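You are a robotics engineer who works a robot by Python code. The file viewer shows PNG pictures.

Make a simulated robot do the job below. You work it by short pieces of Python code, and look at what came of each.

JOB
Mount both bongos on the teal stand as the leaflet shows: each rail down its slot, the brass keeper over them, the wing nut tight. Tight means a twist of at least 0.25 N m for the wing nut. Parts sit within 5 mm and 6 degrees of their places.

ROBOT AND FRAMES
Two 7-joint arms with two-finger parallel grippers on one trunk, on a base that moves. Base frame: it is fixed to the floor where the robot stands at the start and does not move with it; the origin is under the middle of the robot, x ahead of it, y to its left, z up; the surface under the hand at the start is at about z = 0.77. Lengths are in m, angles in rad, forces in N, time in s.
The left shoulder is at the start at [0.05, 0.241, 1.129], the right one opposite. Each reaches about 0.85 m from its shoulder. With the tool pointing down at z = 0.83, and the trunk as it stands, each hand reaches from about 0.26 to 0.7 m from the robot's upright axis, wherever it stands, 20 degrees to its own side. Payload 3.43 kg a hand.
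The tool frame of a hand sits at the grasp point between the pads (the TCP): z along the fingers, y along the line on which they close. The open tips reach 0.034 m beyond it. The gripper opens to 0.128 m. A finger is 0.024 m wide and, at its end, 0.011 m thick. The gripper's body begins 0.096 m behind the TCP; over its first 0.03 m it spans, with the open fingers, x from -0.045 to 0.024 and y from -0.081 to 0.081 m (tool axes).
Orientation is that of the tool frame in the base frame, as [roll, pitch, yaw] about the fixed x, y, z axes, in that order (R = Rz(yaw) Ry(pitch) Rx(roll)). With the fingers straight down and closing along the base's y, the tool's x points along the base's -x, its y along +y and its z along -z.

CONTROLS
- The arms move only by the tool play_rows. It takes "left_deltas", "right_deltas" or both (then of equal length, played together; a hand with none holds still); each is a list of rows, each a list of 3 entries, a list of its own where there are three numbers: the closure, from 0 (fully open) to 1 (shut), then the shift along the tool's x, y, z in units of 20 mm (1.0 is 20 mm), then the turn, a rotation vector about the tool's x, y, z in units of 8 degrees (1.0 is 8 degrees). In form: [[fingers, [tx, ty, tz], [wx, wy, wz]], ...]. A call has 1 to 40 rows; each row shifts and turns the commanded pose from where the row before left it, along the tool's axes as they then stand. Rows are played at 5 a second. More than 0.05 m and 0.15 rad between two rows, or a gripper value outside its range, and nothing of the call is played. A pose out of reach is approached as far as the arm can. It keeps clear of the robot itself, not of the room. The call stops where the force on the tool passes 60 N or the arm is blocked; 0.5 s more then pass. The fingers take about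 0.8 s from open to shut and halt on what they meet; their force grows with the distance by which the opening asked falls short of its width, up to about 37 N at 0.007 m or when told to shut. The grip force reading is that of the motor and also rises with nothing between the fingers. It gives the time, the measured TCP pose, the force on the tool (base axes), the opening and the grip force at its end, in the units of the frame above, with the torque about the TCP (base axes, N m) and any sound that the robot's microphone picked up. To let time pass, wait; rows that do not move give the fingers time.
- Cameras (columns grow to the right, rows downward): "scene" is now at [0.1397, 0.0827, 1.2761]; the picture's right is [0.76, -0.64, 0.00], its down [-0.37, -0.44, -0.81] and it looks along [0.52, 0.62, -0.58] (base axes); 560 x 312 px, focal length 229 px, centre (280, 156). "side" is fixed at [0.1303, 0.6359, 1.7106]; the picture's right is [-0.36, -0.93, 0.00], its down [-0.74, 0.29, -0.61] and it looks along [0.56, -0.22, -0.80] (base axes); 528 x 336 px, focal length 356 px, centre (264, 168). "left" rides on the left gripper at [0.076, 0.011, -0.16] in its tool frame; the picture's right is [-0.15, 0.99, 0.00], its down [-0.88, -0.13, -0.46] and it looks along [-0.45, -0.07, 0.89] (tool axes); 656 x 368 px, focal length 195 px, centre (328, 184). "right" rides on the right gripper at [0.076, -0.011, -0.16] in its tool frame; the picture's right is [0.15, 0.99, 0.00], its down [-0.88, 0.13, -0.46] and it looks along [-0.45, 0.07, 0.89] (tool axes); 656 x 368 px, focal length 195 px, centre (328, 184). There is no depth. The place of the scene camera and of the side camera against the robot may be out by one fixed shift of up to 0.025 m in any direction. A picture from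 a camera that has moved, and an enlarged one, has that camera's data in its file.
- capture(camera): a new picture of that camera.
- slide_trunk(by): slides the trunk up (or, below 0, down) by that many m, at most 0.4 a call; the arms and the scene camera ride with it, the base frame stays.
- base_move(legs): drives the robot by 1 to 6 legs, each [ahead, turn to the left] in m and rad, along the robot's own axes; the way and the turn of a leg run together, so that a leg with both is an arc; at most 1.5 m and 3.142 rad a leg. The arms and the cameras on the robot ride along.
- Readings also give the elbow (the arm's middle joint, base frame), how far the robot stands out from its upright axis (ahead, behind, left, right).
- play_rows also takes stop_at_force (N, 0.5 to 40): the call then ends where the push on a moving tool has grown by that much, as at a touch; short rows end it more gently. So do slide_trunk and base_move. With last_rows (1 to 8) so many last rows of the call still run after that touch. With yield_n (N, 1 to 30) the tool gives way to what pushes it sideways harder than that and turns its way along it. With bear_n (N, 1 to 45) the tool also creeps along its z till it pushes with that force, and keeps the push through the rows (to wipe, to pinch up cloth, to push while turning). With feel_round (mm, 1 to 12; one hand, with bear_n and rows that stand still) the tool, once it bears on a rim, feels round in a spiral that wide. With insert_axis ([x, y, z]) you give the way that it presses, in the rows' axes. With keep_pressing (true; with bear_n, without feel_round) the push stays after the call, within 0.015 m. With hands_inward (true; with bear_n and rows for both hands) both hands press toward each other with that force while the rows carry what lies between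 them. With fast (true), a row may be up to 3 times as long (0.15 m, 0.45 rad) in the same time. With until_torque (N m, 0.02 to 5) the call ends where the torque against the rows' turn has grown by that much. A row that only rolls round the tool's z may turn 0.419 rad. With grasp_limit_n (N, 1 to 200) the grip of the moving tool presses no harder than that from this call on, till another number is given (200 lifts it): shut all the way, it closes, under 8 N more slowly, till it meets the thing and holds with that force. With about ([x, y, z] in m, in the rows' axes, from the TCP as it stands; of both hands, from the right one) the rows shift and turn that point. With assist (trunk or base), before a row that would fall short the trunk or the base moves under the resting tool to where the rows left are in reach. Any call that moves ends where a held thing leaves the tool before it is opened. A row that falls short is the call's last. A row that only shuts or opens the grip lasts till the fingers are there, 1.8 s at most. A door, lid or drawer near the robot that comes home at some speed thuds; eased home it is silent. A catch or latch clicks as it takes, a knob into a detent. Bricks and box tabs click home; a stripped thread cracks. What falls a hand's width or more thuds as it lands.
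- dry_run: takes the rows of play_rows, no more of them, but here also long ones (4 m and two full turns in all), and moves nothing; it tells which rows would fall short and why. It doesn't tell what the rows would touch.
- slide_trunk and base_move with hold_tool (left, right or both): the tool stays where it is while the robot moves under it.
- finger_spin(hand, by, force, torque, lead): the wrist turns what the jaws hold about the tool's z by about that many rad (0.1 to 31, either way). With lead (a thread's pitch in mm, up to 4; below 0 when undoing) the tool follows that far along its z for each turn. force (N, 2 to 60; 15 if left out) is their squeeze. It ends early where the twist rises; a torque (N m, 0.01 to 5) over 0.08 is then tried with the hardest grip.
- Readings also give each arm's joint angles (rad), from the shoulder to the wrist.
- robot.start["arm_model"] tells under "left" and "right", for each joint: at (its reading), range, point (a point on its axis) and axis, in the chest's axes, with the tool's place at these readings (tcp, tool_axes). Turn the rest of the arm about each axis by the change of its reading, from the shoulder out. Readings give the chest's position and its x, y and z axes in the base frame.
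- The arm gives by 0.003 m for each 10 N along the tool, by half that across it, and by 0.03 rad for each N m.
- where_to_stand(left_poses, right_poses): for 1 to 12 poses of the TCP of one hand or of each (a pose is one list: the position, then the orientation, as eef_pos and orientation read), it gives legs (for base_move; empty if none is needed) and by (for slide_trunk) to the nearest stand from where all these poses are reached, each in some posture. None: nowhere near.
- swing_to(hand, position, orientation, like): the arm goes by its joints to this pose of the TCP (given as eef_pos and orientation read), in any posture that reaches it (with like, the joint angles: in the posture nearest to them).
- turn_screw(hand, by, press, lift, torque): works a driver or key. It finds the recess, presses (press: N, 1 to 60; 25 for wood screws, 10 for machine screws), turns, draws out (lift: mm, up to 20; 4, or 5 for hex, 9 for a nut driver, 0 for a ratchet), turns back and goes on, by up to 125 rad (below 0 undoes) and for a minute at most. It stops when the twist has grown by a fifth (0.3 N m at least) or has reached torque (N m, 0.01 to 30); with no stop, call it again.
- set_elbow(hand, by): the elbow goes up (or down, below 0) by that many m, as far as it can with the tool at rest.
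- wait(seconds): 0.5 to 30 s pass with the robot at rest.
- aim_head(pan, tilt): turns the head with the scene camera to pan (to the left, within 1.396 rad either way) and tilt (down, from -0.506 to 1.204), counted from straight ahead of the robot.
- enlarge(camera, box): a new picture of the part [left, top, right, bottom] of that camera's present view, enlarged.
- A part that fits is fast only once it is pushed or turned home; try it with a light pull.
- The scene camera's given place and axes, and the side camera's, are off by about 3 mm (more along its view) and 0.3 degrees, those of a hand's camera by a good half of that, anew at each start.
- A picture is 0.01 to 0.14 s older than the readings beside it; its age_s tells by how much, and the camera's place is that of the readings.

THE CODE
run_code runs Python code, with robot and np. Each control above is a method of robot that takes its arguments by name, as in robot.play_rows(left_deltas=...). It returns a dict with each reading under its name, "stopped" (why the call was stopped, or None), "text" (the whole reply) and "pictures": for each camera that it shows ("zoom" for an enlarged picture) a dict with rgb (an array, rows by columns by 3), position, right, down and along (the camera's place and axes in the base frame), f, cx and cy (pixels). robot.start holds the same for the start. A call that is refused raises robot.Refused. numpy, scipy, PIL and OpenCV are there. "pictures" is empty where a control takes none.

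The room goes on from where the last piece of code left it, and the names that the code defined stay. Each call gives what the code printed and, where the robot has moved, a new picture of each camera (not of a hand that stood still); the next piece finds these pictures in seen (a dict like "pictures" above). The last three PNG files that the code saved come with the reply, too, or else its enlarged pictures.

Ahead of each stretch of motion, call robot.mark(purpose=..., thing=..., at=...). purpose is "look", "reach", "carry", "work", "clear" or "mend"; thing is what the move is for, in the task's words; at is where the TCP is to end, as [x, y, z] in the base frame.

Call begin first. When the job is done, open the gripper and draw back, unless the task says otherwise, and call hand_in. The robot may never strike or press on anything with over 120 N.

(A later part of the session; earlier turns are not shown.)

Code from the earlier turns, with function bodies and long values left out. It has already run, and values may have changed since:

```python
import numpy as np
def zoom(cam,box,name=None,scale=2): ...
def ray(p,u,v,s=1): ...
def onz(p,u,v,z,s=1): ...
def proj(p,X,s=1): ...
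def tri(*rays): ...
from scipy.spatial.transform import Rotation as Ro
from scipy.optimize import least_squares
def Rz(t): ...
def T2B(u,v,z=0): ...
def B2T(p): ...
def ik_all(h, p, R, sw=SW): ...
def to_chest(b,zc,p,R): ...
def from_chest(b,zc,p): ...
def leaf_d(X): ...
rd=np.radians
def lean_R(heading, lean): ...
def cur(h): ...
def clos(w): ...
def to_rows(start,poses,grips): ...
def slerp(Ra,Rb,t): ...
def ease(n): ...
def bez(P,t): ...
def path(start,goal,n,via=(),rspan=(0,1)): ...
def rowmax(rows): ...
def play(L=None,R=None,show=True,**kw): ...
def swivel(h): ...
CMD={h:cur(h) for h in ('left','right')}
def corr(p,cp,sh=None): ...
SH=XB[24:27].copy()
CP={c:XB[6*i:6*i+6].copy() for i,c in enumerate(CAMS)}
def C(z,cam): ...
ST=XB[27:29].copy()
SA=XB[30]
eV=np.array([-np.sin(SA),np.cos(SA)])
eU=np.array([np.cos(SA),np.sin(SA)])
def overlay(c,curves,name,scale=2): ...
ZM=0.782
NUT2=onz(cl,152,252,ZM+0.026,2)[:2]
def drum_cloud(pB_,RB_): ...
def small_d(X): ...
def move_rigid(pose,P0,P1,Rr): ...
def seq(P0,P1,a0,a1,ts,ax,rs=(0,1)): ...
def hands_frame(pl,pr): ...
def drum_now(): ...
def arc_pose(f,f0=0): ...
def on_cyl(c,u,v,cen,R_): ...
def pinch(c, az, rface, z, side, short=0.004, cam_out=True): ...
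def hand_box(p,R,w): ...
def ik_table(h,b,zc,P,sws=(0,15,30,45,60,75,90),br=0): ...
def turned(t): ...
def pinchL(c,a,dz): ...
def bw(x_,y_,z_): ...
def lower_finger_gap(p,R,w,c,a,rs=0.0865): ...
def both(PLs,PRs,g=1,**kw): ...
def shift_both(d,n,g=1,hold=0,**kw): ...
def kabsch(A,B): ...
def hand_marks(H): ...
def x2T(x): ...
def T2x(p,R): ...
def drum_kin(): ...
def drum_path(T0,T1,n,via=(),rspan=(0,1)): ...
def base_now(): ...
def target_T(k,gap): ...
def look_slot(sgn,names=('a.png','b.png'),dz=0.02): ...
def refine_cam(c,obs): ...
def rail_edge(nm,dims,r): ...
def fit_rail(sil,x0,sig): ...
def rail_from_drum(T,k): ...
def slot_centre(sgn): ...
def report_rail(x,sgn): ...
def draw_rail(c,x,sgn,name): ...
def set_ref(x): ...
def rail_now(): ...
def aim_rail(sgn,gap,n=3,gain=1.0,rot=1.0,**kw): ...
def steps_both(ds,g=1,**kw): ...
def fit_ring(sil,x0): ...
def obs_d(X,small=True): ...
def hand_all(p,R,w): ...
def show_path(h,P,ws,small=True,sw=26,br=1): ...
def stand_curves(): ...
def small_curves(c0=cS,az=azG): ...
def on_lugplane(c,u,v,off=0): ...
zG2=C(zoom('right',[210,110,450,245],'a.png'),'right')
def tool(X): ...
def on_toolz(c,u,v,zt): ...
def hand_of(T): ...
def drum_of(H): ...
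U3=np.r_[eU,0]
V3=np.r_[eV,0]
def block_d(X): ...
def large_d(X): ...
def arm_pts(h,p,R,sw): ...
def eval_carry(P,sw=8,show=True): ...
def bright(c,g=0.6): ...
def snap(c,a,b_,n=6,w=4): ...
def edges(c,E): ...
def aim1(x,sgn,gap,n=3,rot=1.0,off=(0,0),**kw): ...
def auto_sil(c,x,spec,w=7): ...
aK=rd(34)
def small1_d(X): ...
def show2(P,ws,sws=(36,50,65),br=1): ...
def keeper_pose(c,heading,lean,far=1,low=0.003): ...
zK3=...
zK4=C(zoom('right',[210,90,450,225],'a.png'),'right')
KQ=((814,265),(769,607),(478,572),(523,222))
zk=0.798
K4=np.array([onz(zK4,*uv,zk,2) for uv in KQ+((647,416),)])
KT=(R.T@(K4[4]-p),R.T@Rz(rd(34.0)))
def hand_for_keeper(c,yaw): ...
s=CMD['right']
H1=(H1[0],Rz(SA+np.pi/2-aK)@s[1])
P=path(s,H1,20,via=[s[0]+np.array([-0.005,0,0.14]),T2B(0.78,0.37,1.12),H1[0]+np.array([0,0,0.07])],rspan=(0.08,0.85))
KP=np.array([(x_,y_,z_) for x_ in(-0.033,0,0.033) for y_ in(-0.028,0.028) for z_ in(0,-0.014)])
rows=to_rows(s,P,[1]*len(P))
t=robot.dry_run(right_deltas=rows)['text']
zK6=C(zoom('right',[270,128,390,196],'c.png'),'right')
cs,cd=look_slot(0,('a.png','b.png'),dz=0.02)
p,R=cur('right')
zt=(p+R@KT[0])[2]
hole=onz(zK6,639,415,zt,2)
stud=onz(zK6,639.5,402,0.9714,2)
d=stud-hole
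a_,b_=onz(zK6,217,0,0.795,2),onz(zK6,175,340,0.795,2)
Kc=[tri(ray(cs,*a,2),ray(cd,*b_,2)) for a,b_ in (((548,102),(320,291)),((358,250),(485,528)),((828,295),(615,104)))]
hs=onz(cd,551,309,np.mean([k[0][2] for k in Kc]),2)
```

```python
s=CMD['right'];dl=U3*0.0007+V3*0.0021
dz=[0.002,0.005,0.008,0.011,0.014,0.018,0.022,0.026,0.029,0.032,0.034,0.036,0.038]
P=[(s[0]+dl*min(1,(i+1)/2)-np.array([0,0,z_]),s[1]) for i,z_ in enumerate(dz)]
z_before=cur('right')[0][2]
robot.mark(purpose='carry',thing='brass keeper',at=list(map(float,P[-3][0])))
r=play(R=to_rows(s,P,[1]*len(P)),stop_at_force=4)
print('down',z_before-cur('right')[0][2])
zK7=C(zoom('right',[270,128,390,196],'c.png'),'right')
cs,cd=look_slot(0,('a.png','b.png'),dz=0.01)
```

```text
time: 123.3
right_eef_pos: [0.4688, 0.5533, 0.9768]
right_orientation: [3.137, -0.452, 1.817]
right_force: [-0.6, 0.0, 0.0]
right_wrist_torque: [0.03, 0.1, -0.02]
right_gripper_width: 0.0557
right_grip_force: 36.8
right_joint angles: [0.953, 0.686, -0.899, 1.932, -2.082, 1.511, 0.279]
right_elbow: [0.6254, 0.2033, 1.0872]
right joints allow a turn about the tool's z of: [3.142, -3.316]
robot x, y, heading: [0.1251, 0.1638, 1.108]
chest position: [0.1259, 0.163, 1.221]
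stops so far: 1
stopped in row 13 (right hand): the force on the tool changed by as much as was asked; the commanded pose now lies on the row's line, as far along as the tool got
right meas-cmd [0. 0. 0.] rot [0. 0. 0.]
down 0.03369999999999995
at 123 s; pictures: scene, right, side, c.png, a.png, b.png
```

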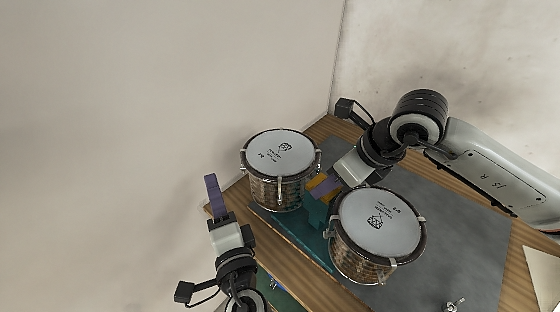

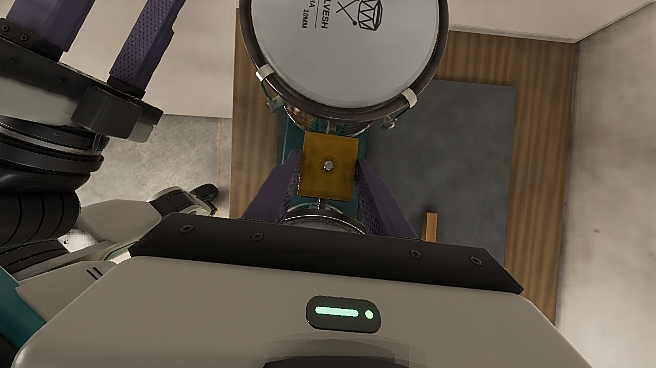

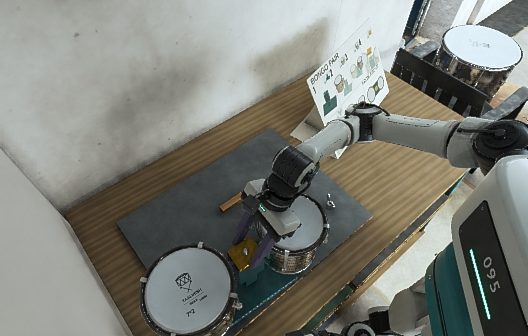

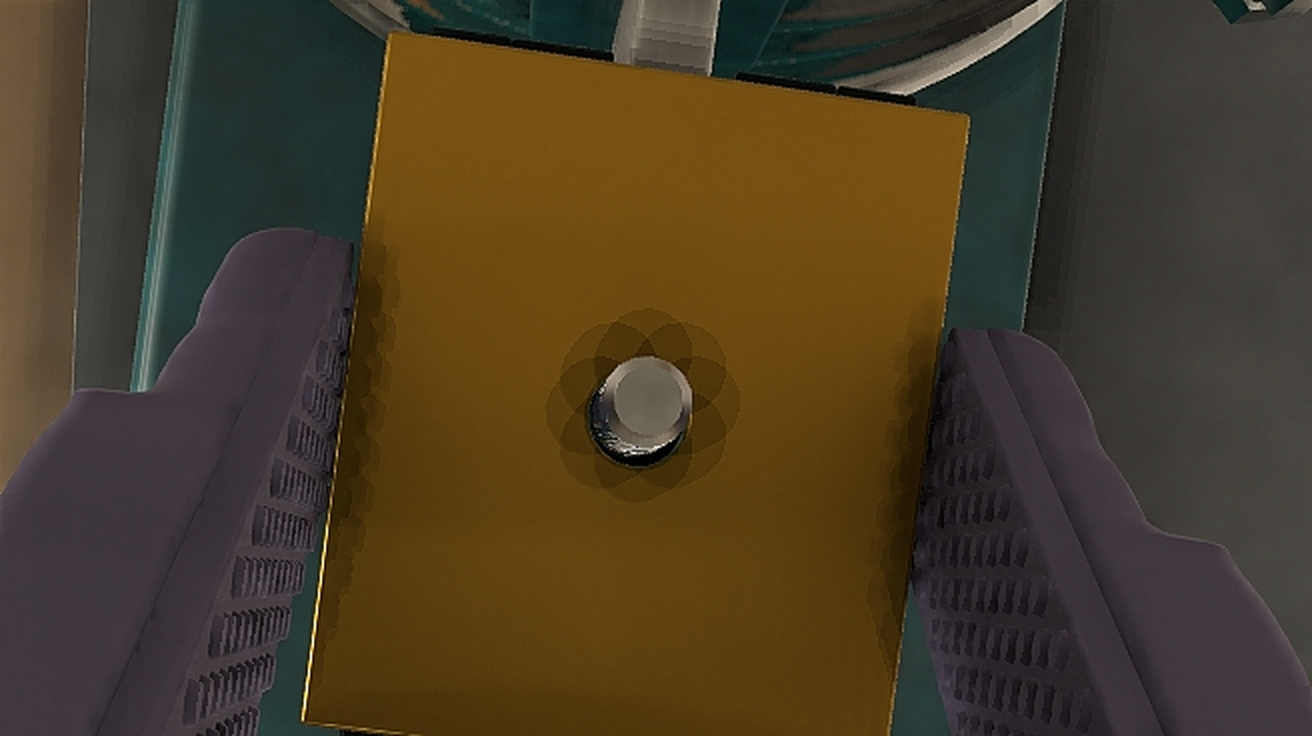

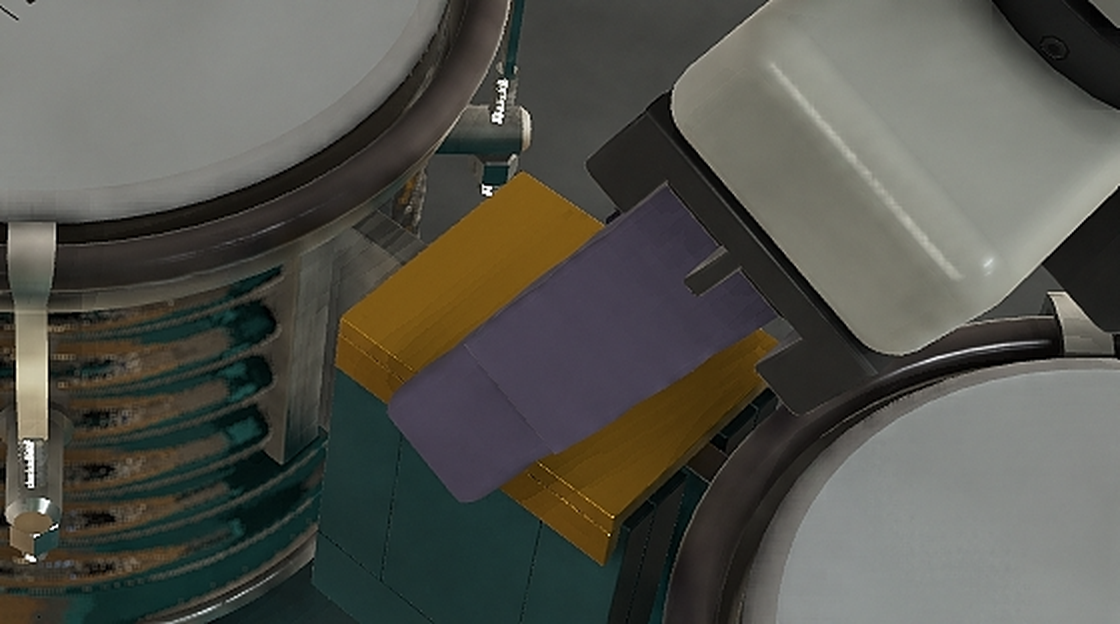

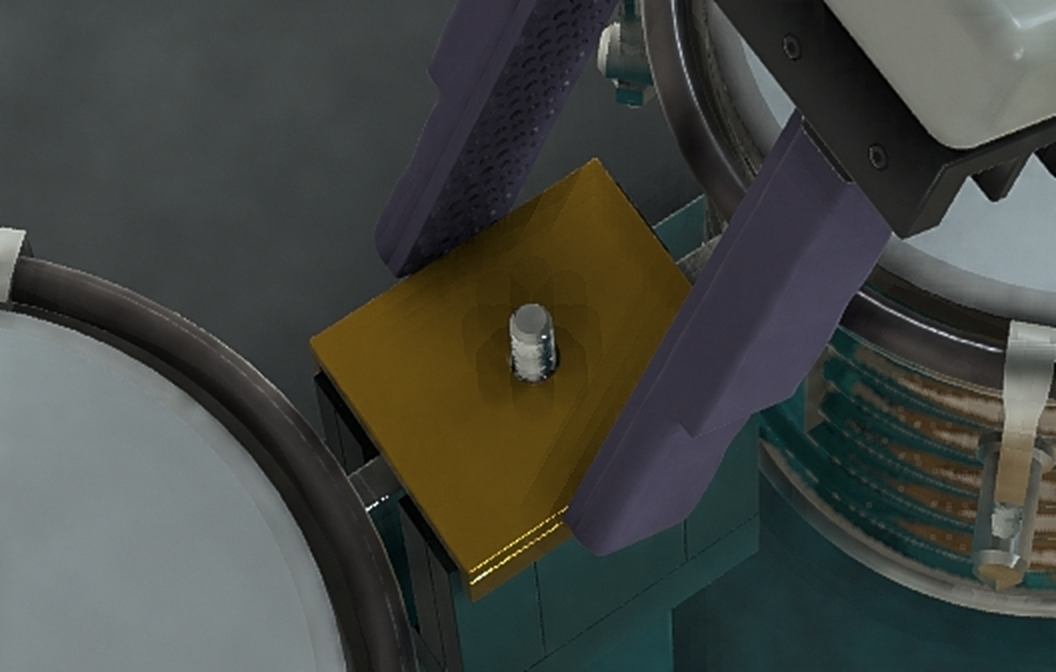

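```python
c=C(robot.capture(camera='side')['pictures']['side'],'side');u,v=proj(c,np.array([*NUT2,0.81]))[0]
zN=C(zoom('side',[int(u-33),int(v-21),int(u+33),int(v+21)],'a.png'),'side')
c=C(robot.capture(camera='scene')['pictures']['scene'],'scene');u,v=proj(c,np.array([*NUT2,0.81]))[0];print(u,v)
zN2=C(zoom('scene',[int(u-45),262,int(u+45),312],'b.png'),'scene')
def vert(xaz): 
    x_=np.array([np.cos(xaz),np.sin(xaz),0]);z_=np.array([0,0,-1.]);return np.stack([x_,np.cross(z_,x_),z_],1)
b,zc=base_now()
for nm,p_ in (('nut',np.array([*NUT2,ZM+0.046])),('above',T2B(0.63,0.15,1.05)),('stud',np.array([*ST,0.9714+0.05])),('seated',np.array([*ST,0.951+0.062]))):
    for xaz in (-6,174):
        pc,Rc=to_chest(b,zc,p_,vert(rd(xaz)));Q,E,mg,W,d=ik_all('right',pc,Rc,rd(np.array([45,60,75,90.])))
        print(nm,xaz,'d %.3f'%d,mg[1].round(2),Q[1,1].round(2),Q[1,3].round(2),'elbow',B2T(from_chest(b,zc,E)[1]).round(2),'leaf',leaf_d(from_chest(b,zc,E)).round(2))
```

```text
451.82935527683037 307.50703760545366
nut -6 d 0.317 [0.09 0.26 0.33 0.33] [-0.24  0.88  0.02  2.18 -2.27  1.75  1.67] [-0.03  1.33 -0.44  2.18 -2.05  1.35  1.92] elbow [ 0.53 -0.21  1.02] leaf [0.33 0.33 0.33 0.33]
nut 174 d 0.317 [0.09 0.26 0.33 0.33] [-0.24  0.88  0.02  2.18 -2.27  1.75 -1.48] [-0.03  1.33 -0.44  2.18 -2.05  1.35 -1.22] elbow [ 0.53 -0.21  1.02] leaf [0.33 0.33 0.33 0.33]
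above -6 d 0.311 [-0.36 -0.12  0.11  0.31] [ 0.87  1.03 -0.49  2.21 -1.59  2.13  2.19] [ 1.91  1.27 -1.71  2.21 -1.38  1.66  2.14] elbow [ 0.66 -0.1   1.13] leaf [0.23 0.25 0.29 0.34]
above 174 d 0.311 [-0.36 -0.12  0.11  0.31] [ 0.87  1.03 -0.49  2.21 -1.59  2.13 -0.96] [ 1.91  1.27 -1.71  2.21 -1.38  1.66 -1.  ] elbow [ 0.66 -0.1   1.13] leaf [0.23 0.25 0.29 0.34]
stud -6 d 0.480 [-0.13  0.03  0.2   0.38] [ 1.28  0.36 -1.01  1.47 -1.92  1.98  2.16] [ 1.63  0.46 -1.55  1.47 -1.52  1.63  2.21] elbow [0.64 0.12 1.15] leaf [0.33 0.32 0.32 0.34]
stud 174 d 0.480 [-0.13  0.03  0.2   0.38] [ 1.28  0.36 -1.01  1.47 -1.92  1.98 -0.98] [ 1.63  0.46 -1.55  1.47 -1.52  1.63 -0.93] elbow [0.64 0.12 1.15] leaf [0.33 0.32 0.32 0.34]
seated -6 d 0.479 [-0.11  0.04  0.22  0.39] [ 1.26  0.37 -1.01  1.47 -1.93  1.96  2.16] [ 1.62  0.46 -1.55  1.47 -1.53  1.61  2.22] elbow [0.64 0.12 1.14] leaf [0.33 0.32 0.32 0.34]
seated 174 d 0.479 [-0.11  0.04  0.22  0.39] [ 1.26  0.37 -1.01  1.47 -1.93  1.96 -0.98] [ 1.62  0.46 -1.55  1.47 -1.53  1.61 -0.93] elbow [0.64 0.12 1.14] leaf [0.33 0.32 0.32 0.34]
at 123 s; pictures: a.png, b.png
```

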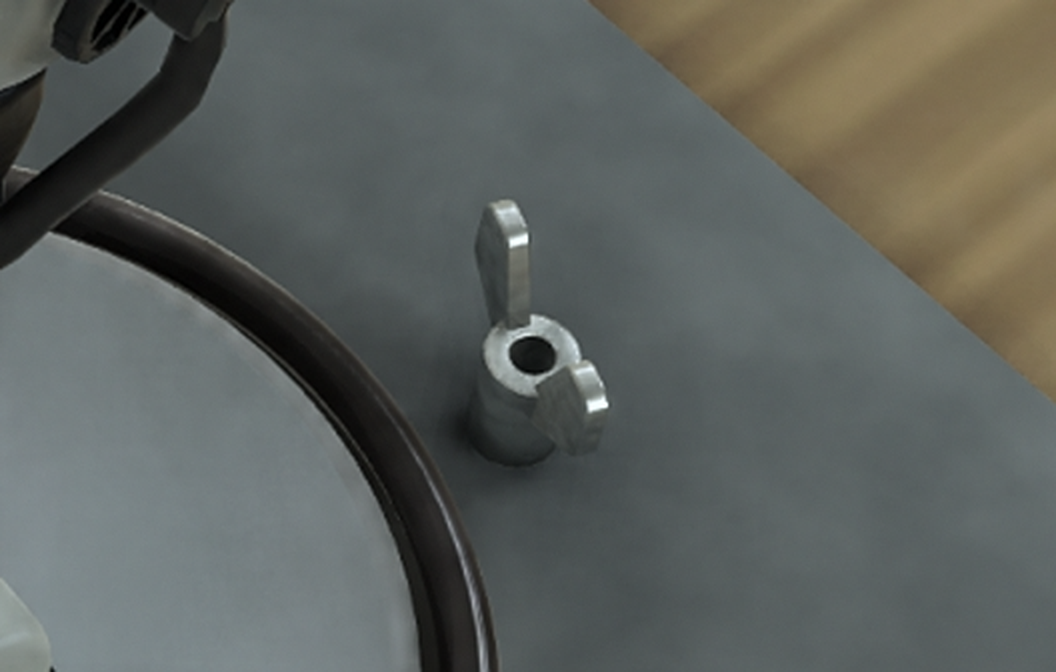

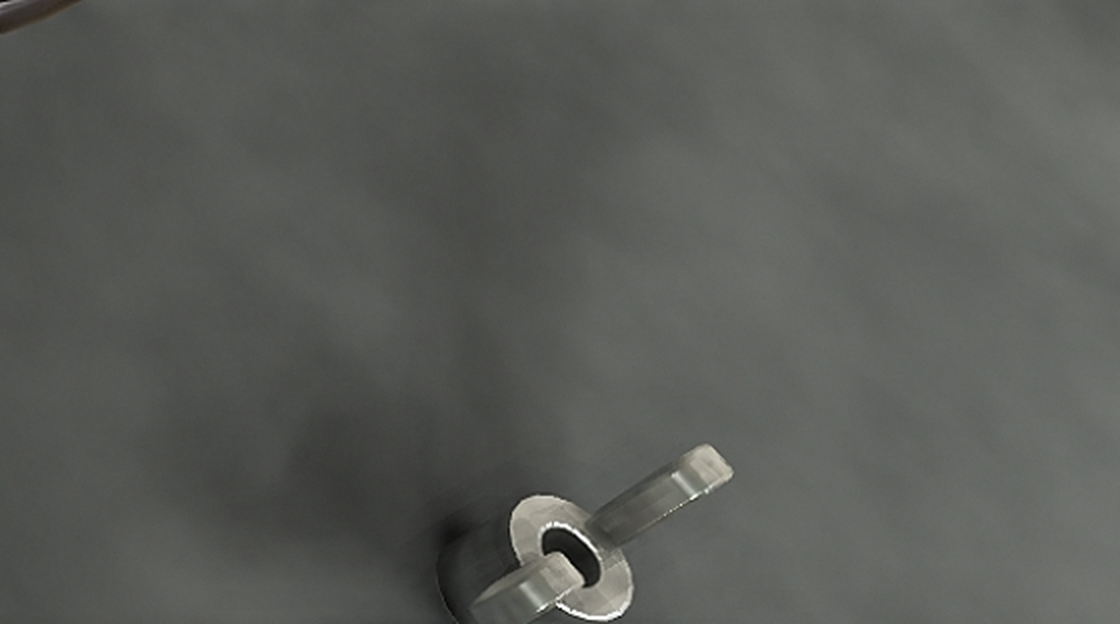

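```python
NB=tri(ray(zN,533,355,2),ray(zN2,571,556,2));Wf=tri(ray(zN,510,217,2),ray(zN2,706,465,2));Wn=tri(ray(zN,586,381,2),ray(zN2,560,570,2));print(NB,Wf,Wn)
d=Wf[0]-Wn[0];aN=np.arctan2(d[1],d[0]);print(np.degrees(aN),np.linalg.norm(d))
NC=NB[0][:2]
GN=(np.array([*NC,ZM+0.046]),vert(aN+np.pi));PN=(GN[0]+np.array([0,0,0.055]),GN[1])
s=CMD['right']
C2=(s[0]+np.array([0,0,0.05])-V3*0.008,s[1]);Pc=path(s,C2,3)
Rm=lean_R(rd(70),rd(22))@Rz(rd(-110))   # leaning away from the shoulder while passing over the bongo
def pathR(start,goal,n,via,Rmid,tm=0.5):
    out=[]
    for t in ease(n):
        Ra=slerp(start[1],Rmid,t);Rb=slerp(Rmid,goal[1],t);out.append((bez([start[0],*via,goal[0]],t),slerp(Ra,Rb,t)))
    return out
Rmid=Ro.from_rotvec(np.cross([0,0,-1.],[np.cos(rd(60)),np.sin(rd(60)),0])*rd(28)).as_matrix()@vert(rd(150))
P=pathR(C2,PN,20,[T2B(0.635,0.25,1.075),T2B(0.645,0.06,1.12),PN[0]+np.array([0,0,0.10])],Rmid)
ws=list(np.linspace(0.072,0.04,12))+[0.04]*8
show2(Pc+P+[GN],[0.072]*3+ws+[0.04],sws=(50,60,75))
r1=to_rows(s,[s]+Pc,[clos(0.072)]*4);r2=to_rows(C2,P,[clos(w) for w in ws]);print(rowmax(r1),rowmax(r2))
t=robot.dry_run(right_deltas=r1+r2+to_rows(PN,path(PN,GN,3),[0.7]*3))['text'];print(t,swivel('right'))
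```

```text
(array([0.5813, 0.2675, 0.8146]), [0.0005421365311387387, 0.0005421365311386065]) (array([0.5989, 0.2664, 0.8349]), [0.0003841228264140404, 0.0003841228264139824]) (array([0.5632, 0.2697, 0.8354]), [0.0010301170249655514, 0.0010301170249655022])
-5.298286571308108 0.0358486761131922
[0.617 0.379 0.991] {'blk': 0.013, 'S': 0.025} (np.float64(0.376), array([0.34, 0.46, 0.56]), array([ 0.97,  0.69, -0.88,  1.95, -2.06,  1.54,  0.29]))
[0.616 0.376 1.013] {'blk': 0.031, 'S': 0.031} (np.float64(0.372), array([0.29, 0.42, 0.55]), array([ 1.02,  0.7 , -0.86,  1.96, -2.01,  1.58,  0.3 ]))
[0.616 0.373 1.027] {'S': 0.036, 'blk': 0.04} (np.float64(0.371), array([0.27, 0.4 , 0.54]), array([ 1.05,  0.7 , -0.86,  1.97, -1.98,  1.61,  0.31]))
[0.618 0.363 1.031] {'S': 0.029, 'blk': 0.044} (np.float64(0.364), array([0.24, 0.37, 0.52]), array([ 1.04,  0.72, -0.84,  2.  , -1.97,  1.63,  0.28]))
[0.62  0.347 1.036] {'S': 0.028, 'blk': 0.05} (np.float64(0.354), array([0.2 , 0.34, 0.48]), array([ 1.04,  0.75, -0.81,  2.04, -1.96,  1.67,  0.24]))
[0.622 0.328 1.043] {'S': 0.032, 'blk': 0.064} (np.float64(0.342), array([0.16, 0.3 , 0.43]), array([ 1.03,  0.79, -0.77,  2.09, -1.94,  1.71,  0.18]))
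[0.625 0.304 1.05 ] {'S': 0.038, 'blk': 0.081} (np.float64(0.327), array([0.11, 0.26, 0.37]), array([ 1.01,  0.84, -0.72,  2.14, -1.9 ,  1.75,  0.12]))
[0.628 0.276 1.057] {'S': 0.043, 'blk': 0.103} (np.float64(0.311), array([0.07, 0.22, 0.31]), array([ 0.97,  0.9 , -0.65,  2.21, -1.87,  1.79,  0.03]))
[0.631 0.246 1.063] {'S': 0.048, 'blk': 0.128} (np.float64(0.295), array([0.03, 0.18, 0.25]), array([ 0.92,  0.97, -0.56,  2.27, -1.82,  1.82, -0.06]))
[0.633 0.215 1.067] {'S': 0.05, 'blk': 0.152} (np.float64(0.279), array([0.  , 0.16, 0.19]), array([ 0.83,  1.04, -0.44,  2.32, -1.77,  1.85, -0.17]))
[0.635 0.184 1.067] {'S': 0.052, 'blk': 0.174} (np.float64(0.266), array([-0.02,  0.14,  0.14]), array([ 0.7 ,  1.11, -0.28,  2.37, -1.73,  1.87, -0.3 ]))
[0.637 0.156 1.063] {'S': 0.057, 'blk': 0.193} (np.float64(0.255), array([-0.03,  0.1 ,  0.1 ]), array([ 0.51,  1.16, -0.08,  2.41, -1.7 ,  1.87, -0.44]))
[0.638 0.132 1.054] {'S': 0.064, 'blk': 0.208} (np.float64(0.247), array([-0.04,  0.07,  0.07]), array([ 0.29,  1.18,  0.13,  2.44, -1.69,  1.88, -0.59]))
[0.638 0.112 1.04 ] {'S': 0.062, 'mat': 0.214} (np.float64(0.241), array([-0.04,  0.05,  0.05]), array([ 0.08,  1.17,  0.31,  2.46, -1.71,  1.88, -0.73]))
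[0.638 0.097 1.023] {'S': 0.06, 'mat': 0.198} (np.float64(0.239), array([-0.04,  0.04,  0.04]), array([-0.07,  1.14,  0.41,  2.47, -1.75,  1.88, -0.86]))
[0.638 0.087 1.003] {'S': 0.061, 'mat': 0.179} (np.float64(0.239), array([-0.04,  0.04,  0.04]), array([-0.17,  1.1 ,  0.44,  2.47, -1.81,  1.88, -0.98]))
[0.637 0.08  0.981] {'S': 0.065, 'mat': 0.158} (np.float64(0.243), array([-0.03,  0.06,  0.06]), array([-0.21,  1.06,  0.42,  2.46, -1.88,  1.88, -1.09]))
[0.637 0.077 0.959] {'S': 0.07, 'mat': 0.137} (np.float64(0.25), array([-0.03,  0.08,  0.08]), array([-0.23,  1.03,  0.36,  2.43, -1.94,  1.88, -1.18]))
[0.636 0.075 0.938] {'S': 0.072, 'mat': 0.117} (np.float64(0.259), array([-0.02,  0.11,  0.11]), array([-0.23,  1.  ,  0.29,  2.4 , -2.  ,  1.88, -1.25]))
[0.636 0.075 0.919] {'S': 0.062, 'mat': 0.1} (np.float64(0.268), array([-0.01,  0.13,  0.15]), array([-0.21,  0.98,  0.22,  2.36, -2.05,  1.87, -1.3 ]))
[0.636 0.075 0.904] {'S': 0.046, 'mat': 0.086} (np.float64(0.278), array([-0.  ,  0.14,  0.19]), array([-0.19,  0.97,  0.16,  2.33, -2.09,  1.87, -1.35]))
[0.635 0.075 0.892] {'S': 0.035, 'mat': 0.075} (np.float64(0.287), array([0.  , 0.14, 0.22]), array([-0.17,  0.96,  0.11,  2.3 , -2.11,  1.87, -1.38]))
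[0.635 0.075 0.883] {'S': 0.029, 'mat': 0.067} (np.float64(0.293), array([0.01, 0.14, 0.24]), array([-0.16,  0.95,  0.07,  2.27, -2.13,  1.87, -1.4 ]))
[0.635 0.075 0.828] {'mat': 0.012, 'S': 0.028} (np.float64(0.317), array([0.15, 0.26, 0.33]), array([-0.22,  0.88, -0.  ,  2.18, -2.27,  1.75, -1.48]))
(np.float64(0.022364213725404175), np.float64(0.0)) (np.float64(0.031416006970480324), np.float64(0.09409221303474753))
every row is in reach (np.float64(59.99999999999999), np.float64(0.3798649289016982))
at 123 s; pictures: scene, side
```

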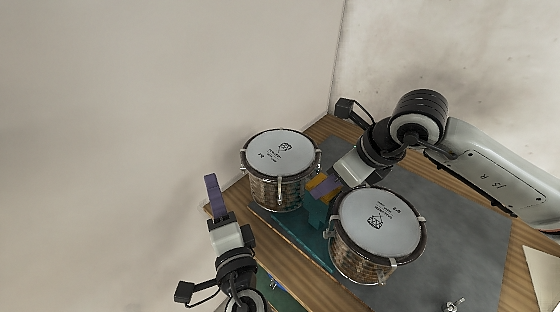

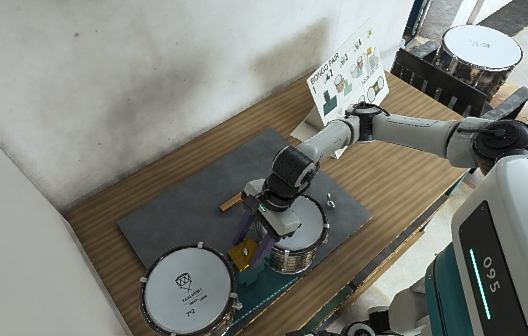

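```python
NC=onz(zN,533,355,ZM+0.025,2)[:2];print(NC)
GN=(np.array([*NC,ZM+0.046]),vert(aN+np.pi));PN=(GN[0]+np.array([0,0,0.052]),GN[1])
Rmid=Ro.from_rotvec(np.cross([0,0,-1.],[np.cos(rd(50)),np.sin(rd(50)),0])*rd(28)).as_matrix()@vert(rd(150))
P=pathR(C2,PN,18,[T2B(0.67,0.29,1.06),T2B(0.76,0.08,1.07),PN[0]+np.array([0.012,0,0.06])],Rmid)
ws=list(np.linspace(0.072,0.04,12))+[0.04]*6
show2(P+[GN],ws+[0.04],sws=(50,60,75))
r2=to_rows(C2,P,[clos(w) for w in ws]);print(rowmax(r1),rowmax(r2))
t=robot.dry_run(right_deltas=r1+r2+to_rows(PN,path(PN,GN,3),[0.7]*3))['text'];print(t)
cl=min(min(small1_d(hand_all(p_,R_,w)).min(),large_d(hand_all(p_,R_,w)).min()) for (p_,R_),w in zip(P,ws));print(cl)
if t.startswith('every row') and cl>0.02 and rowmax(r2)[0]<0.05:
    robot.mark(purpose='clear',thing='brass keeper',at=list(map(float,C2[0])))
    r=play(R=r1,show=False);print(r['stopped'],r['right_force'])
    if not r['stopped']:
        robot.mark(purpose='reach',thing='wing nut',at=list(map(float,GN[0])))
        r=play(R=r2)
        zN3=C(zoom('right',[268,110,388,178],'c.png'),'right')
        cs,cd=look_slot(0,('a.png','b.png'),dz=0.01)
```

```text
[0.5845 0.2646]
[0.622 0.365 1.03 ] {'S': 0.029, 'blk': 0.04} (np.float64(0.368), array([0.24, 0.37, 0.53]), array([ 1.05,  0.71, -0.84,  1.98, -1.98,  1.64,  0.27]))
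[0.629 0.352 1.034] {'S': 0.025, 'blk': 0.041} (np.float64(0.364), array([0.2 , 0.34, 0.52]), array([ 1.05,  0.74, -0.82,  2.  , -1.97,  1.67,  0.2 ]))
[0.64  0.333 1.038] {'S': 0.026, 'blk': 0.052} (np.float64(0.358), array([0.16, 0.3 , 0.49]), array([ 1.04,  0.78, -0.79,  2.02, -1.95,  1.71,  0.11]))
[0.651 0.309 1.042] {'S': 0.028, 'blk': 0.07} (np.float64(0.35), array([0.12, 0.26, 0.46]), array([ 1.01,  0.83, -0.74,  2.05, -1.94,  1.75,  0.  ]))
[0.664 0.279 1.045] {'S': 0.029, 'blk': 0.09} (np.float64(0.34), array([0.09, 0.23, 0.42]), array([ 0.96,  0.9 , -0.67,  2.09, -1.92,  1.78, -0.12]))
[0.676 0.246 1.045] {'S': 0.028, 'blk': 0.119} (np.float64(0.329), array([0.06, 0.2 , 0.38]), array([ 0.88,  0.97, -0.57,  2.14, -1.9 ,  1.81, -0.27]))
[0.686 0.212 1.041] {'S': 0.024, 'blk': 0.152} (np.float64(0.317), array([0.04, 0.18, 0.33]), array([ 0.75,  1.04, -0.43,  2.18, -1.89,  1.82, -0.43]))
[0.692 0.178 1.033] {'S': 0.026, 'blk': 0.179} (np.float64(0.306), array([0.03, 0.18, 0.29]), array([ 0.57,  1.1 , -0.25,  2.22, -1.88,  1.83, -0.59]))
[0.693 0.147 1.02 ] {'S': 0.042, 'mat': 0.193} (np.float64(0.296), array([0.02, 0.17, 0.25]), array([ 0.34,  1.12, -0.04,  2.26, -1.89,  1.83, -0.75]))
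[0.69  0.121 1.004] {'S': 0.052, 'mat': 0.178} (np.float64(0.286), array([0.02, 0.17, 0.22]), array([ 0.12,  1.12,  0.14,  2.3 , -1.91,  1.83, -0.9 ]))
[0.683 0.101 0.984] {'S': 0.059, 'mat': 0.16} (np.float64(0.279), array([0.03, 0.18, 0.19]), array([-0.04,  1.09,  0.26,  2.33, -1.95,  1.83, -1.03]))
[0.674 0.087 0.963] {'S': 0.066, 'mat': 0.14} (np.float64(0.274), array([0.03, 0.17, 0.17]), array([-0.16,  1.05,  0.32,  2.35, -1.99,  1.83, -1.14]))
[0.664 0.078 0.943] {'S': 0.072, 'mat': 0.121} (np.float64(0.272), array([0.03, 0.16, 0.16]), array([-0.22,  1.01,  0.31,  2.35, -2.03,  1.83, -1.23]))
[0.655 0.073 0.924] {'S': 0.074, 'mat': 0.103} (np.float64(0.273), array([0.03, 0.17, 0.17]), array([-0.24,  0.98,  0.28,  2.35, -2.07,  1.84, -1.29]))
[0.647 0.071 0.908] {'S': 0.059, 'mat': 0.088} (np.float64(0.277), array([0.03, 0.16, 0.18]), array([-0.24,  0.96,  0.23,  2.33, -2.1 ,  1.84, -1.34]))
[0.642 0.071 0.895] {'S': 0.046, 'mat': 0.077} (np.float64(0.283), array([0.02, 0.16, 0.2 ]), array([-0.22,  0.95,  0.17,  2.31, -2.12,  1.85, -1.38]))
[0.639 0.071 0.886] {'S': 0.037, 'mat': 0.069} (np.float64(0.29), array([0.02, 0.15, 0.23]), array([-0.2 ,  0.95,  0.13,  2.29, -2.13,  1.86, -1.41]))
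[0.638 0.071 0.88 ] {'S': 0.033, 'mat': 0.064} (np.float64(0.295), array([0.01, 0.14, 0.25]), array([-0.18,  0.94,  0.09,  2.26, -2.13,  1.86, -1.43]))
[0.638 0.071 0.828] {'mat': 0.012, 'S': 0.032} (np.float64(0.318), array([0.15, 0.26, 0.33]), array([-0.24,  0.88,  0.02,  2.18, -2.27,  1.75, -1.49]))
(np.float64(0.022364213725404175), np.float64(0.0)) (np.float64(0.03612600880706096), np.float64(0.10624876835170256))
every row is in reach
0.024493994364075067
None [-0.3, 0.1, -0.2]
time: 128.9
right_eef_pos: [0.5858, 0.2666, 0.8808]
right_orientation: [3.141, 0.0, 3.051]
right_force: [0.2, 0.1, 0.0]
right_wrist_torque: [0.01, 0.01, -0.01]
right_gripper_width: 0.0398
right_grip_force: 0.1
right_joint angles: [0.597, 1.513, -0.977, 2.258, -1.857, 1.311, -1.182]
right_elbow: [0.6536, -0.0166, 1.198]
right joints allow a turn about the tool's z of: [4.189, -1.745]
robot x, y, heading: [0.1251, 0.1638, 1.108]
chest position: [0.126, 0.1632, 1.221]
stops so far: 1
right meas-cmd [0.0013 0.002  0.0008] rot [ 0.03 -0.    0.11]
at 129 s; pictures: scene, right, side, c.png, a.png, b.png
```

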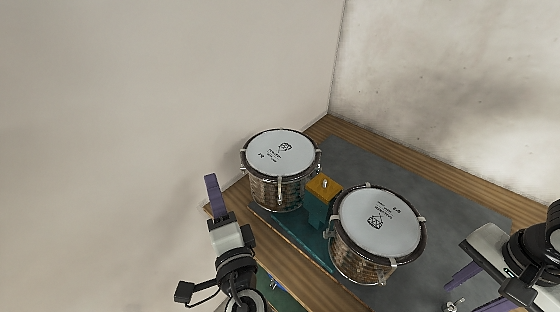

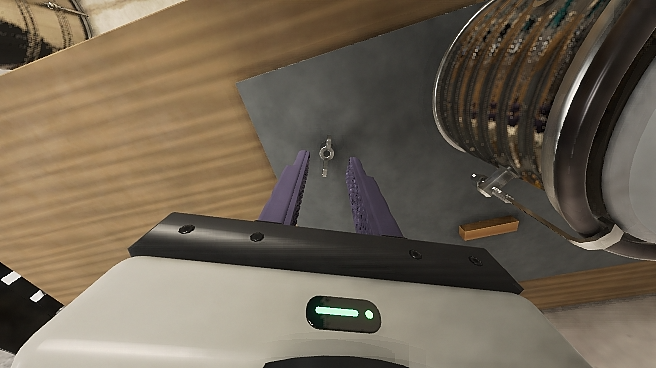

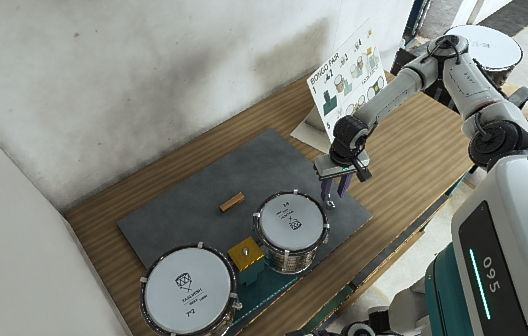

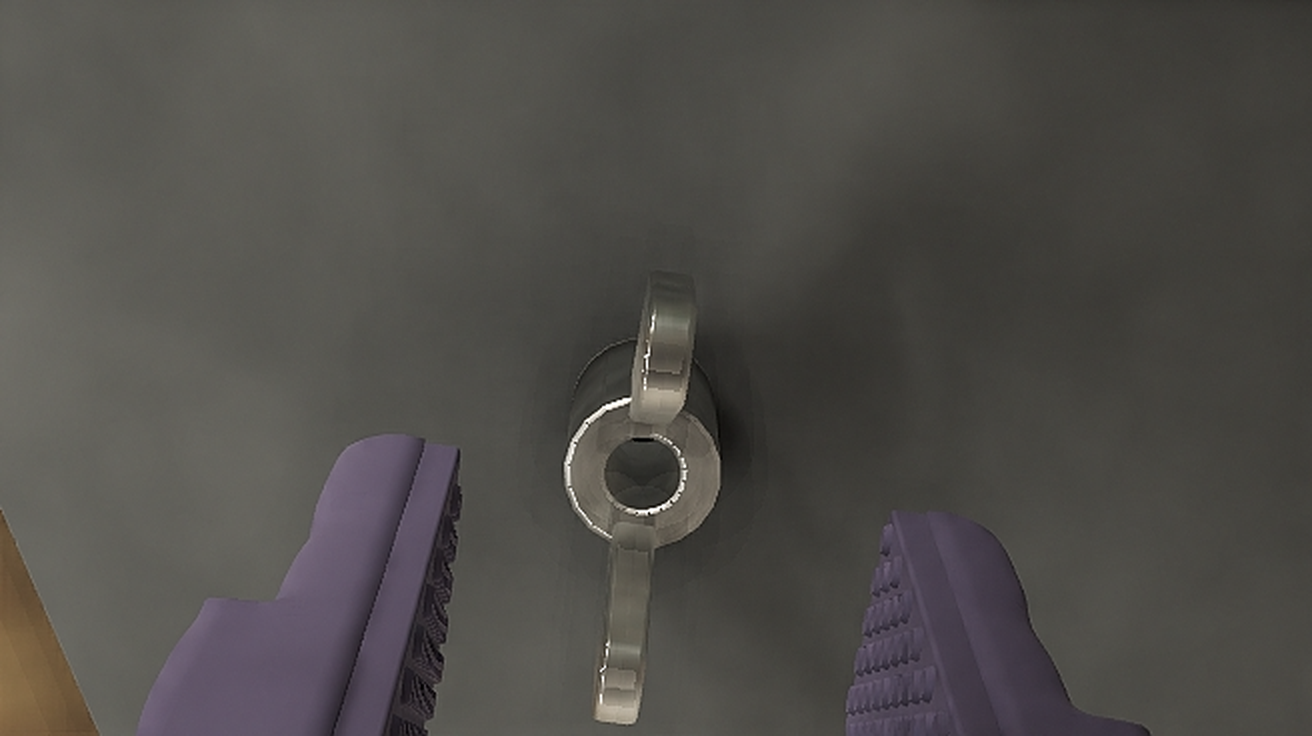

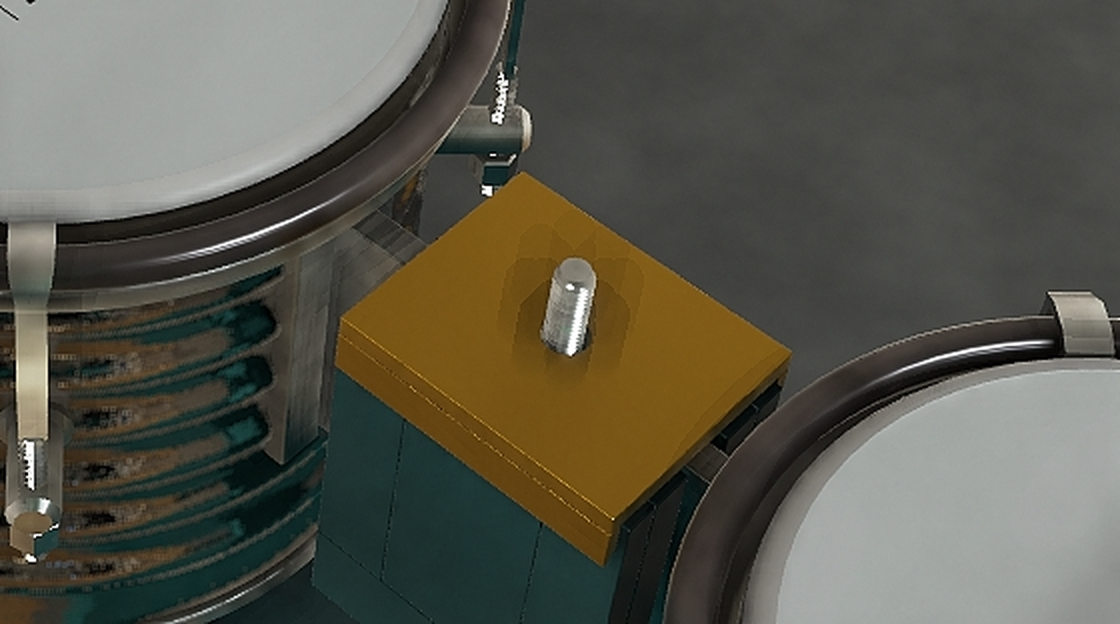

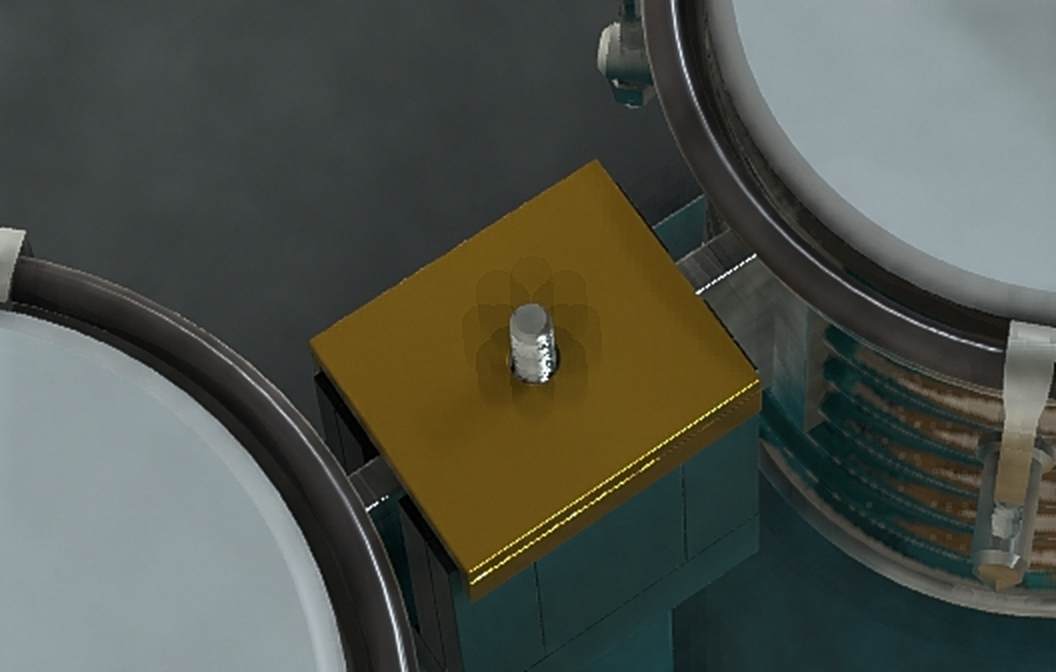

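```python
p,R=cur('right')
for z_ in (0.805,0.808,0.811,0.814):
    X=onz(zN3,643,473,z_,2);dia=np.linalg.norm(onz(zN3,565,473,z_,2)-onz(zN3,721,473,z_,2));bore=np.linalg.norm(onz(zN3,604,473,z_,2)-onz(zN3,683,473,z_,2))
    B=onz(zN3,645,338,ZM,2)
    print(z_,X,tool(X),'dia %.4f bore %.4f'%(dia,bore),'bottom edge',tool(B))
print(tri(ray(zN3,643,473,2),ray(zN,533,355,2)),tri(ray(zN3,643,473,2),ray(zN2,571,556,2)))
a_,b_=onz(zN3,664,385,0.829,2),onz(zN3,617,712,0.829,2);print(tool(a_),tool(b_),np.degrees(np.arctan2(*(a_-b_)[1::-1])))
for nm,uv in dict(lo=(459,448),ro=(892,511)).items(): print(nm,on_toolz(zN3,*uv,0.034))
Kc=[tri(ray(cs,*a,2),ray(cd,*b_,2)) for a,b_ in (((523,171),(310,341)),((341,319),(469,571)),((791,353),(597,159)),((613,520),(759,380)))]
for k in Kc: print(k[0], ((k[0][:2]-ST)@eU).round(4),((k[0][:2]-ST)@eV).round(4))
print('stud',tri(ray(cs,575,272,2),ray(cd,531,320,2)))
csK,cdK=cs,cd
```

```text
0.805 [0.5834 0.2645 0.805 ] [ 0.0022 -0.0023  0.0758] dia 0.0181 bore 0.0092 bottom edge [ 0.0119 -0.0036  0.0988]
0.808 [0.5824 0.2645 0.808 ] [ 0.0031 -0.0025  0.0728] dia 0.0179 bore 0.0091 bottom edge [ 0.0119 -0.0036  0.0988]
0.811 [0.5815 0.2644 0.811 ] [ 0.0041 -0.0026  0.0698] dia 0.0177 bore 0.0089 bottom edge [ 0.0119 -0.0036  0.0988]
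0.814 [0.5805 0.2644 0.814 ] [ 0.0051 -0.0027  0.0668] dia 0.0174 bore 0.0088 bottom edge [ 0.0119 -0.0036  0.0988]
(array([0.5833, 0.2647, 0.8077]), [0.0007870955270536472, 0.0007870955270535339]) (array([0.5805, 0.2659, 0.8156]), [0.0015940377319607964, 0.0015940377319606258])
[ 0.0196 -0.0026  0.0518] [-0.0176 -0.0022  0.0518] 175.35642284683635
lo [ 0.0157 -0.0218  0.034 ]
ro [0.0156 0.0202 0.034 ]
[0.4826 0.6055 0.9537] 0.028 0.0326
[0.4293 0.592  0.9531] -0.027 0.0327
[0.4981 0.5422 0.9541] 0.0275 -0.0325
[0.4451 0.5291 0.953 ] -0.0272 -0.0322
stud (array([0.4631, 0.5673, 0.9723]), [5.7640359203076575e-05, 5.764035920287566e-05])
at 129 s; pictures: none, as the robot has not moved
```

```python
print(CP,SH)
def cam_in_tool(c,P_):
    p_,R_=P_;return (R_.T@(np.array(c['position'])-p_)).round(4),(R_.T@np.array(c['along'])).round(4),(R_.T@np.array(c['right'])).round(4),c['f'],c['cx'],c['cy']
raw=robot.enlarge(camera='right',box=[268,110,388,178])['pictures']['zoom'];print(cam_in_tool(raw,cur('right')));print(cam_in_tool(zN3,cur('right')))
full=robot.capture(camera='right')['pictures']['right'];print(cam_in_tool(full,cur('right')))
p,R=cur('right')
def finger_curves(p,R,w):
    return [(p+np.array([(0.012,s_*w/2,-0.09),(0.012,s_*w/2,0.034),(-0.012,s_*w/2,0.034),(-0.012,s_*w/2,-0.09)])@R.T,(255,0,0)) for s_ in (1,-1)]
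zz=C(zoom('right',[210,90,450,225]),'right');overlay(zz,finger_curves(p,R,0.04),'a.png');overlay(zN3,finger_curves(p,R,0.04),'b.png')
print(on_toolz(zN3,459,448,0.034),proj(zN3,p+R@np.array([0.012,-0.02,0.034]),2))
```

```text
{'side': array([-0.0014, -0.0003,  0.0034,  0.0002, -0.0005, -0.0027]), 'scene': array([-0.0009, -0.0006, -0.0013, -0.0001,  0.0004, -0.0011]), 'left': array([-0.0016, -0.0005,  0.0011, -0.0009, -0.0004, -0.    ]), 'right': array([-0.0001, -0.0008, -0.0007,  0.0006, -0.    , -0.0014])} [0.0039 0.0136 0.0025]
(array([ 0.078 , -0.012 , -0.1593]), array([-0.4505,  0.0668,  0.8903]), array([ 0.146 ,  0.9892, -0.0003]), 1053.4, 328.0, 400.5)
(array([ 0.079 , -0.0122, -0.1596]), array([-0.4499,  0.0667,  0.8906]), array([0.1472, 0.9891, 0.0003]), 1053.4, 328.0, 400.5)
(array([ 0.078 , -0.012 , -0.1593]), array([-0.4505,  0.0668,  0.8903]), array([ 0.146 ,  0.9892, -0.0003]), 194.6, 328.0, 184.0)
[ 0.0157 -0.0218  0.034 ] [[473.1512 487.2928]]
at 129 s; pictures: a.png, b.png
```

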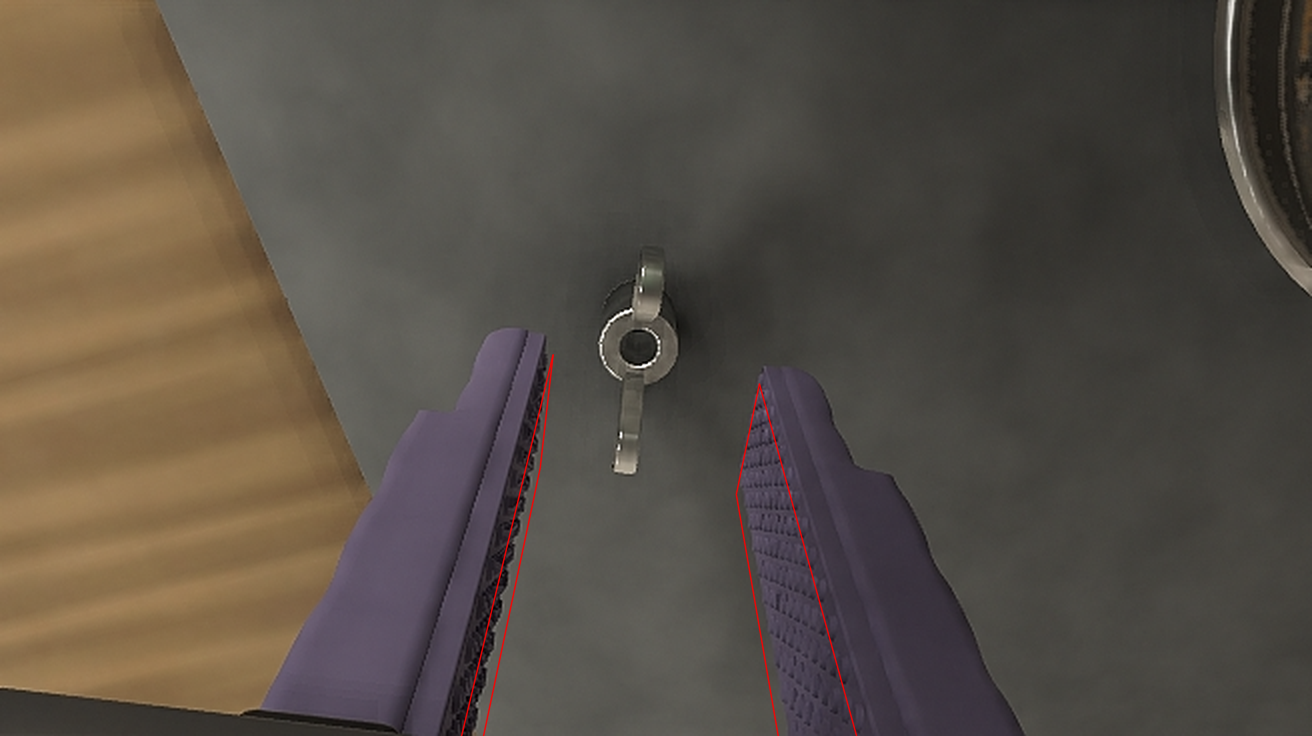

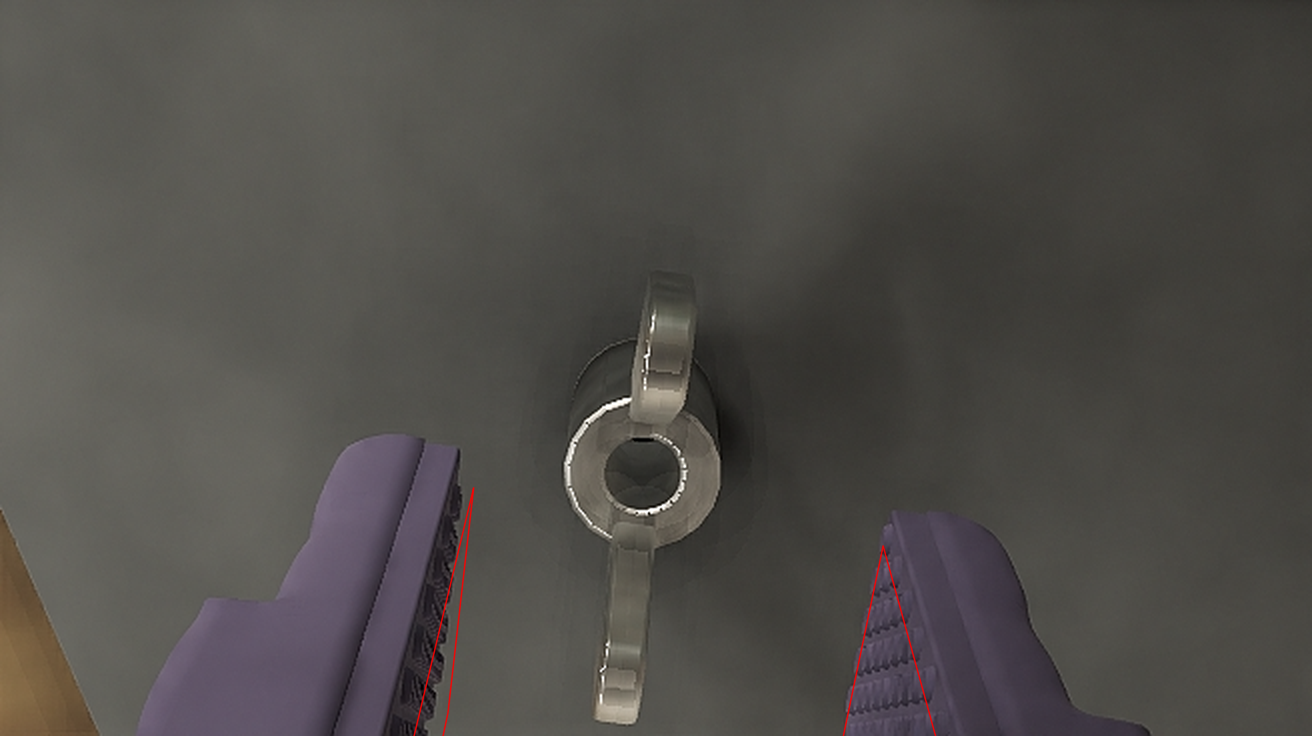

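```python
def HC(z,cp=None):
    q=dict(z);q.update(position=np.array([0.076,-0.011,-0.16]),right=np.array([0.1463,0.9892,0.]),along=np.array([-0.4503,0.0666,0.8904]))
    q['down']=np.cross(q['along'],q['right']);return corr(q,HCP if cp is None else cp)
FO=[(zK3,0.0775,[((1,-1),(444,321)),((-1,-1),(438,436)),((1,1),(862,381)),((-1,1),(835,485))]),
    (zG2,0.108,[((1,-1),(363,199)),((-1,-1),(362,316)),((1,1),(936,284)),((-1,1),(910,395))]),
    (zN3,0.0398,[((1,-1),(459,448)),((1,1),(892,511))])]
def f(x):
    o=[]
    for z,w,obs in FO:
        c=HC(z,x[:6])
        for (sx,sy),uv in obs: o+=list((proj(c,np.array([sx*x[7],sy*(w/2+x[6]),0.034]),2)[0]-uv)/z['f']*0.21/2/0.0004)
    return np.r_[o,x[:3]/0.0015,x[3:6]/rd(0.2),(x[7]-0.012)/0.0005]
sol=least_squares(f,np.r_[np.zeros(6),0.001,0.012],loss='soft_l1',x_scale=0.001);HCP=sol.x[:6];print(sol.x*1e3,sol.fun.round(1))
c=HC(zN3)
for zt in (0.070,0.073,0.076):
    print(onz(c,643,473,zt,2),'dia',np.linalg.norm(onz(c,565,473,zt,2)-onz(c,721,473,zt,2)).round(4),onz(c,645,338,zt+0.026,2))
```

```text
[-0.4789  0.2717  0.3803 -0.0996 -1.0552 -1.2376  1.3362 11.8055] [ 0.6 -0.1 -0.1 -0.2 -0.2 -0.3 -0.6  2.2  0.3  0.6 -0.9  0.   1.2 -0.8
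 -1.5 -2.3 -0.2  0.4  1.   0.3 -0.3  0.2  0.3 -0.  -0.3 -0.4 -0.4]
[ 0.0003 -0.002   0.07  ] dia 0.0177 [ 0.0089 -0.0032  0.096 ]
[-0.0007 -0.0019  0.073 ] dia 0.0179 [ 0.0081 -0.0031  0.099 ]
[-0.0016 -0.0018  0.076 ] dia 0.0182 [ 0.0073 -0.003   0.102 ]
at 129 s; pictures: none, as the robot has not moved
```

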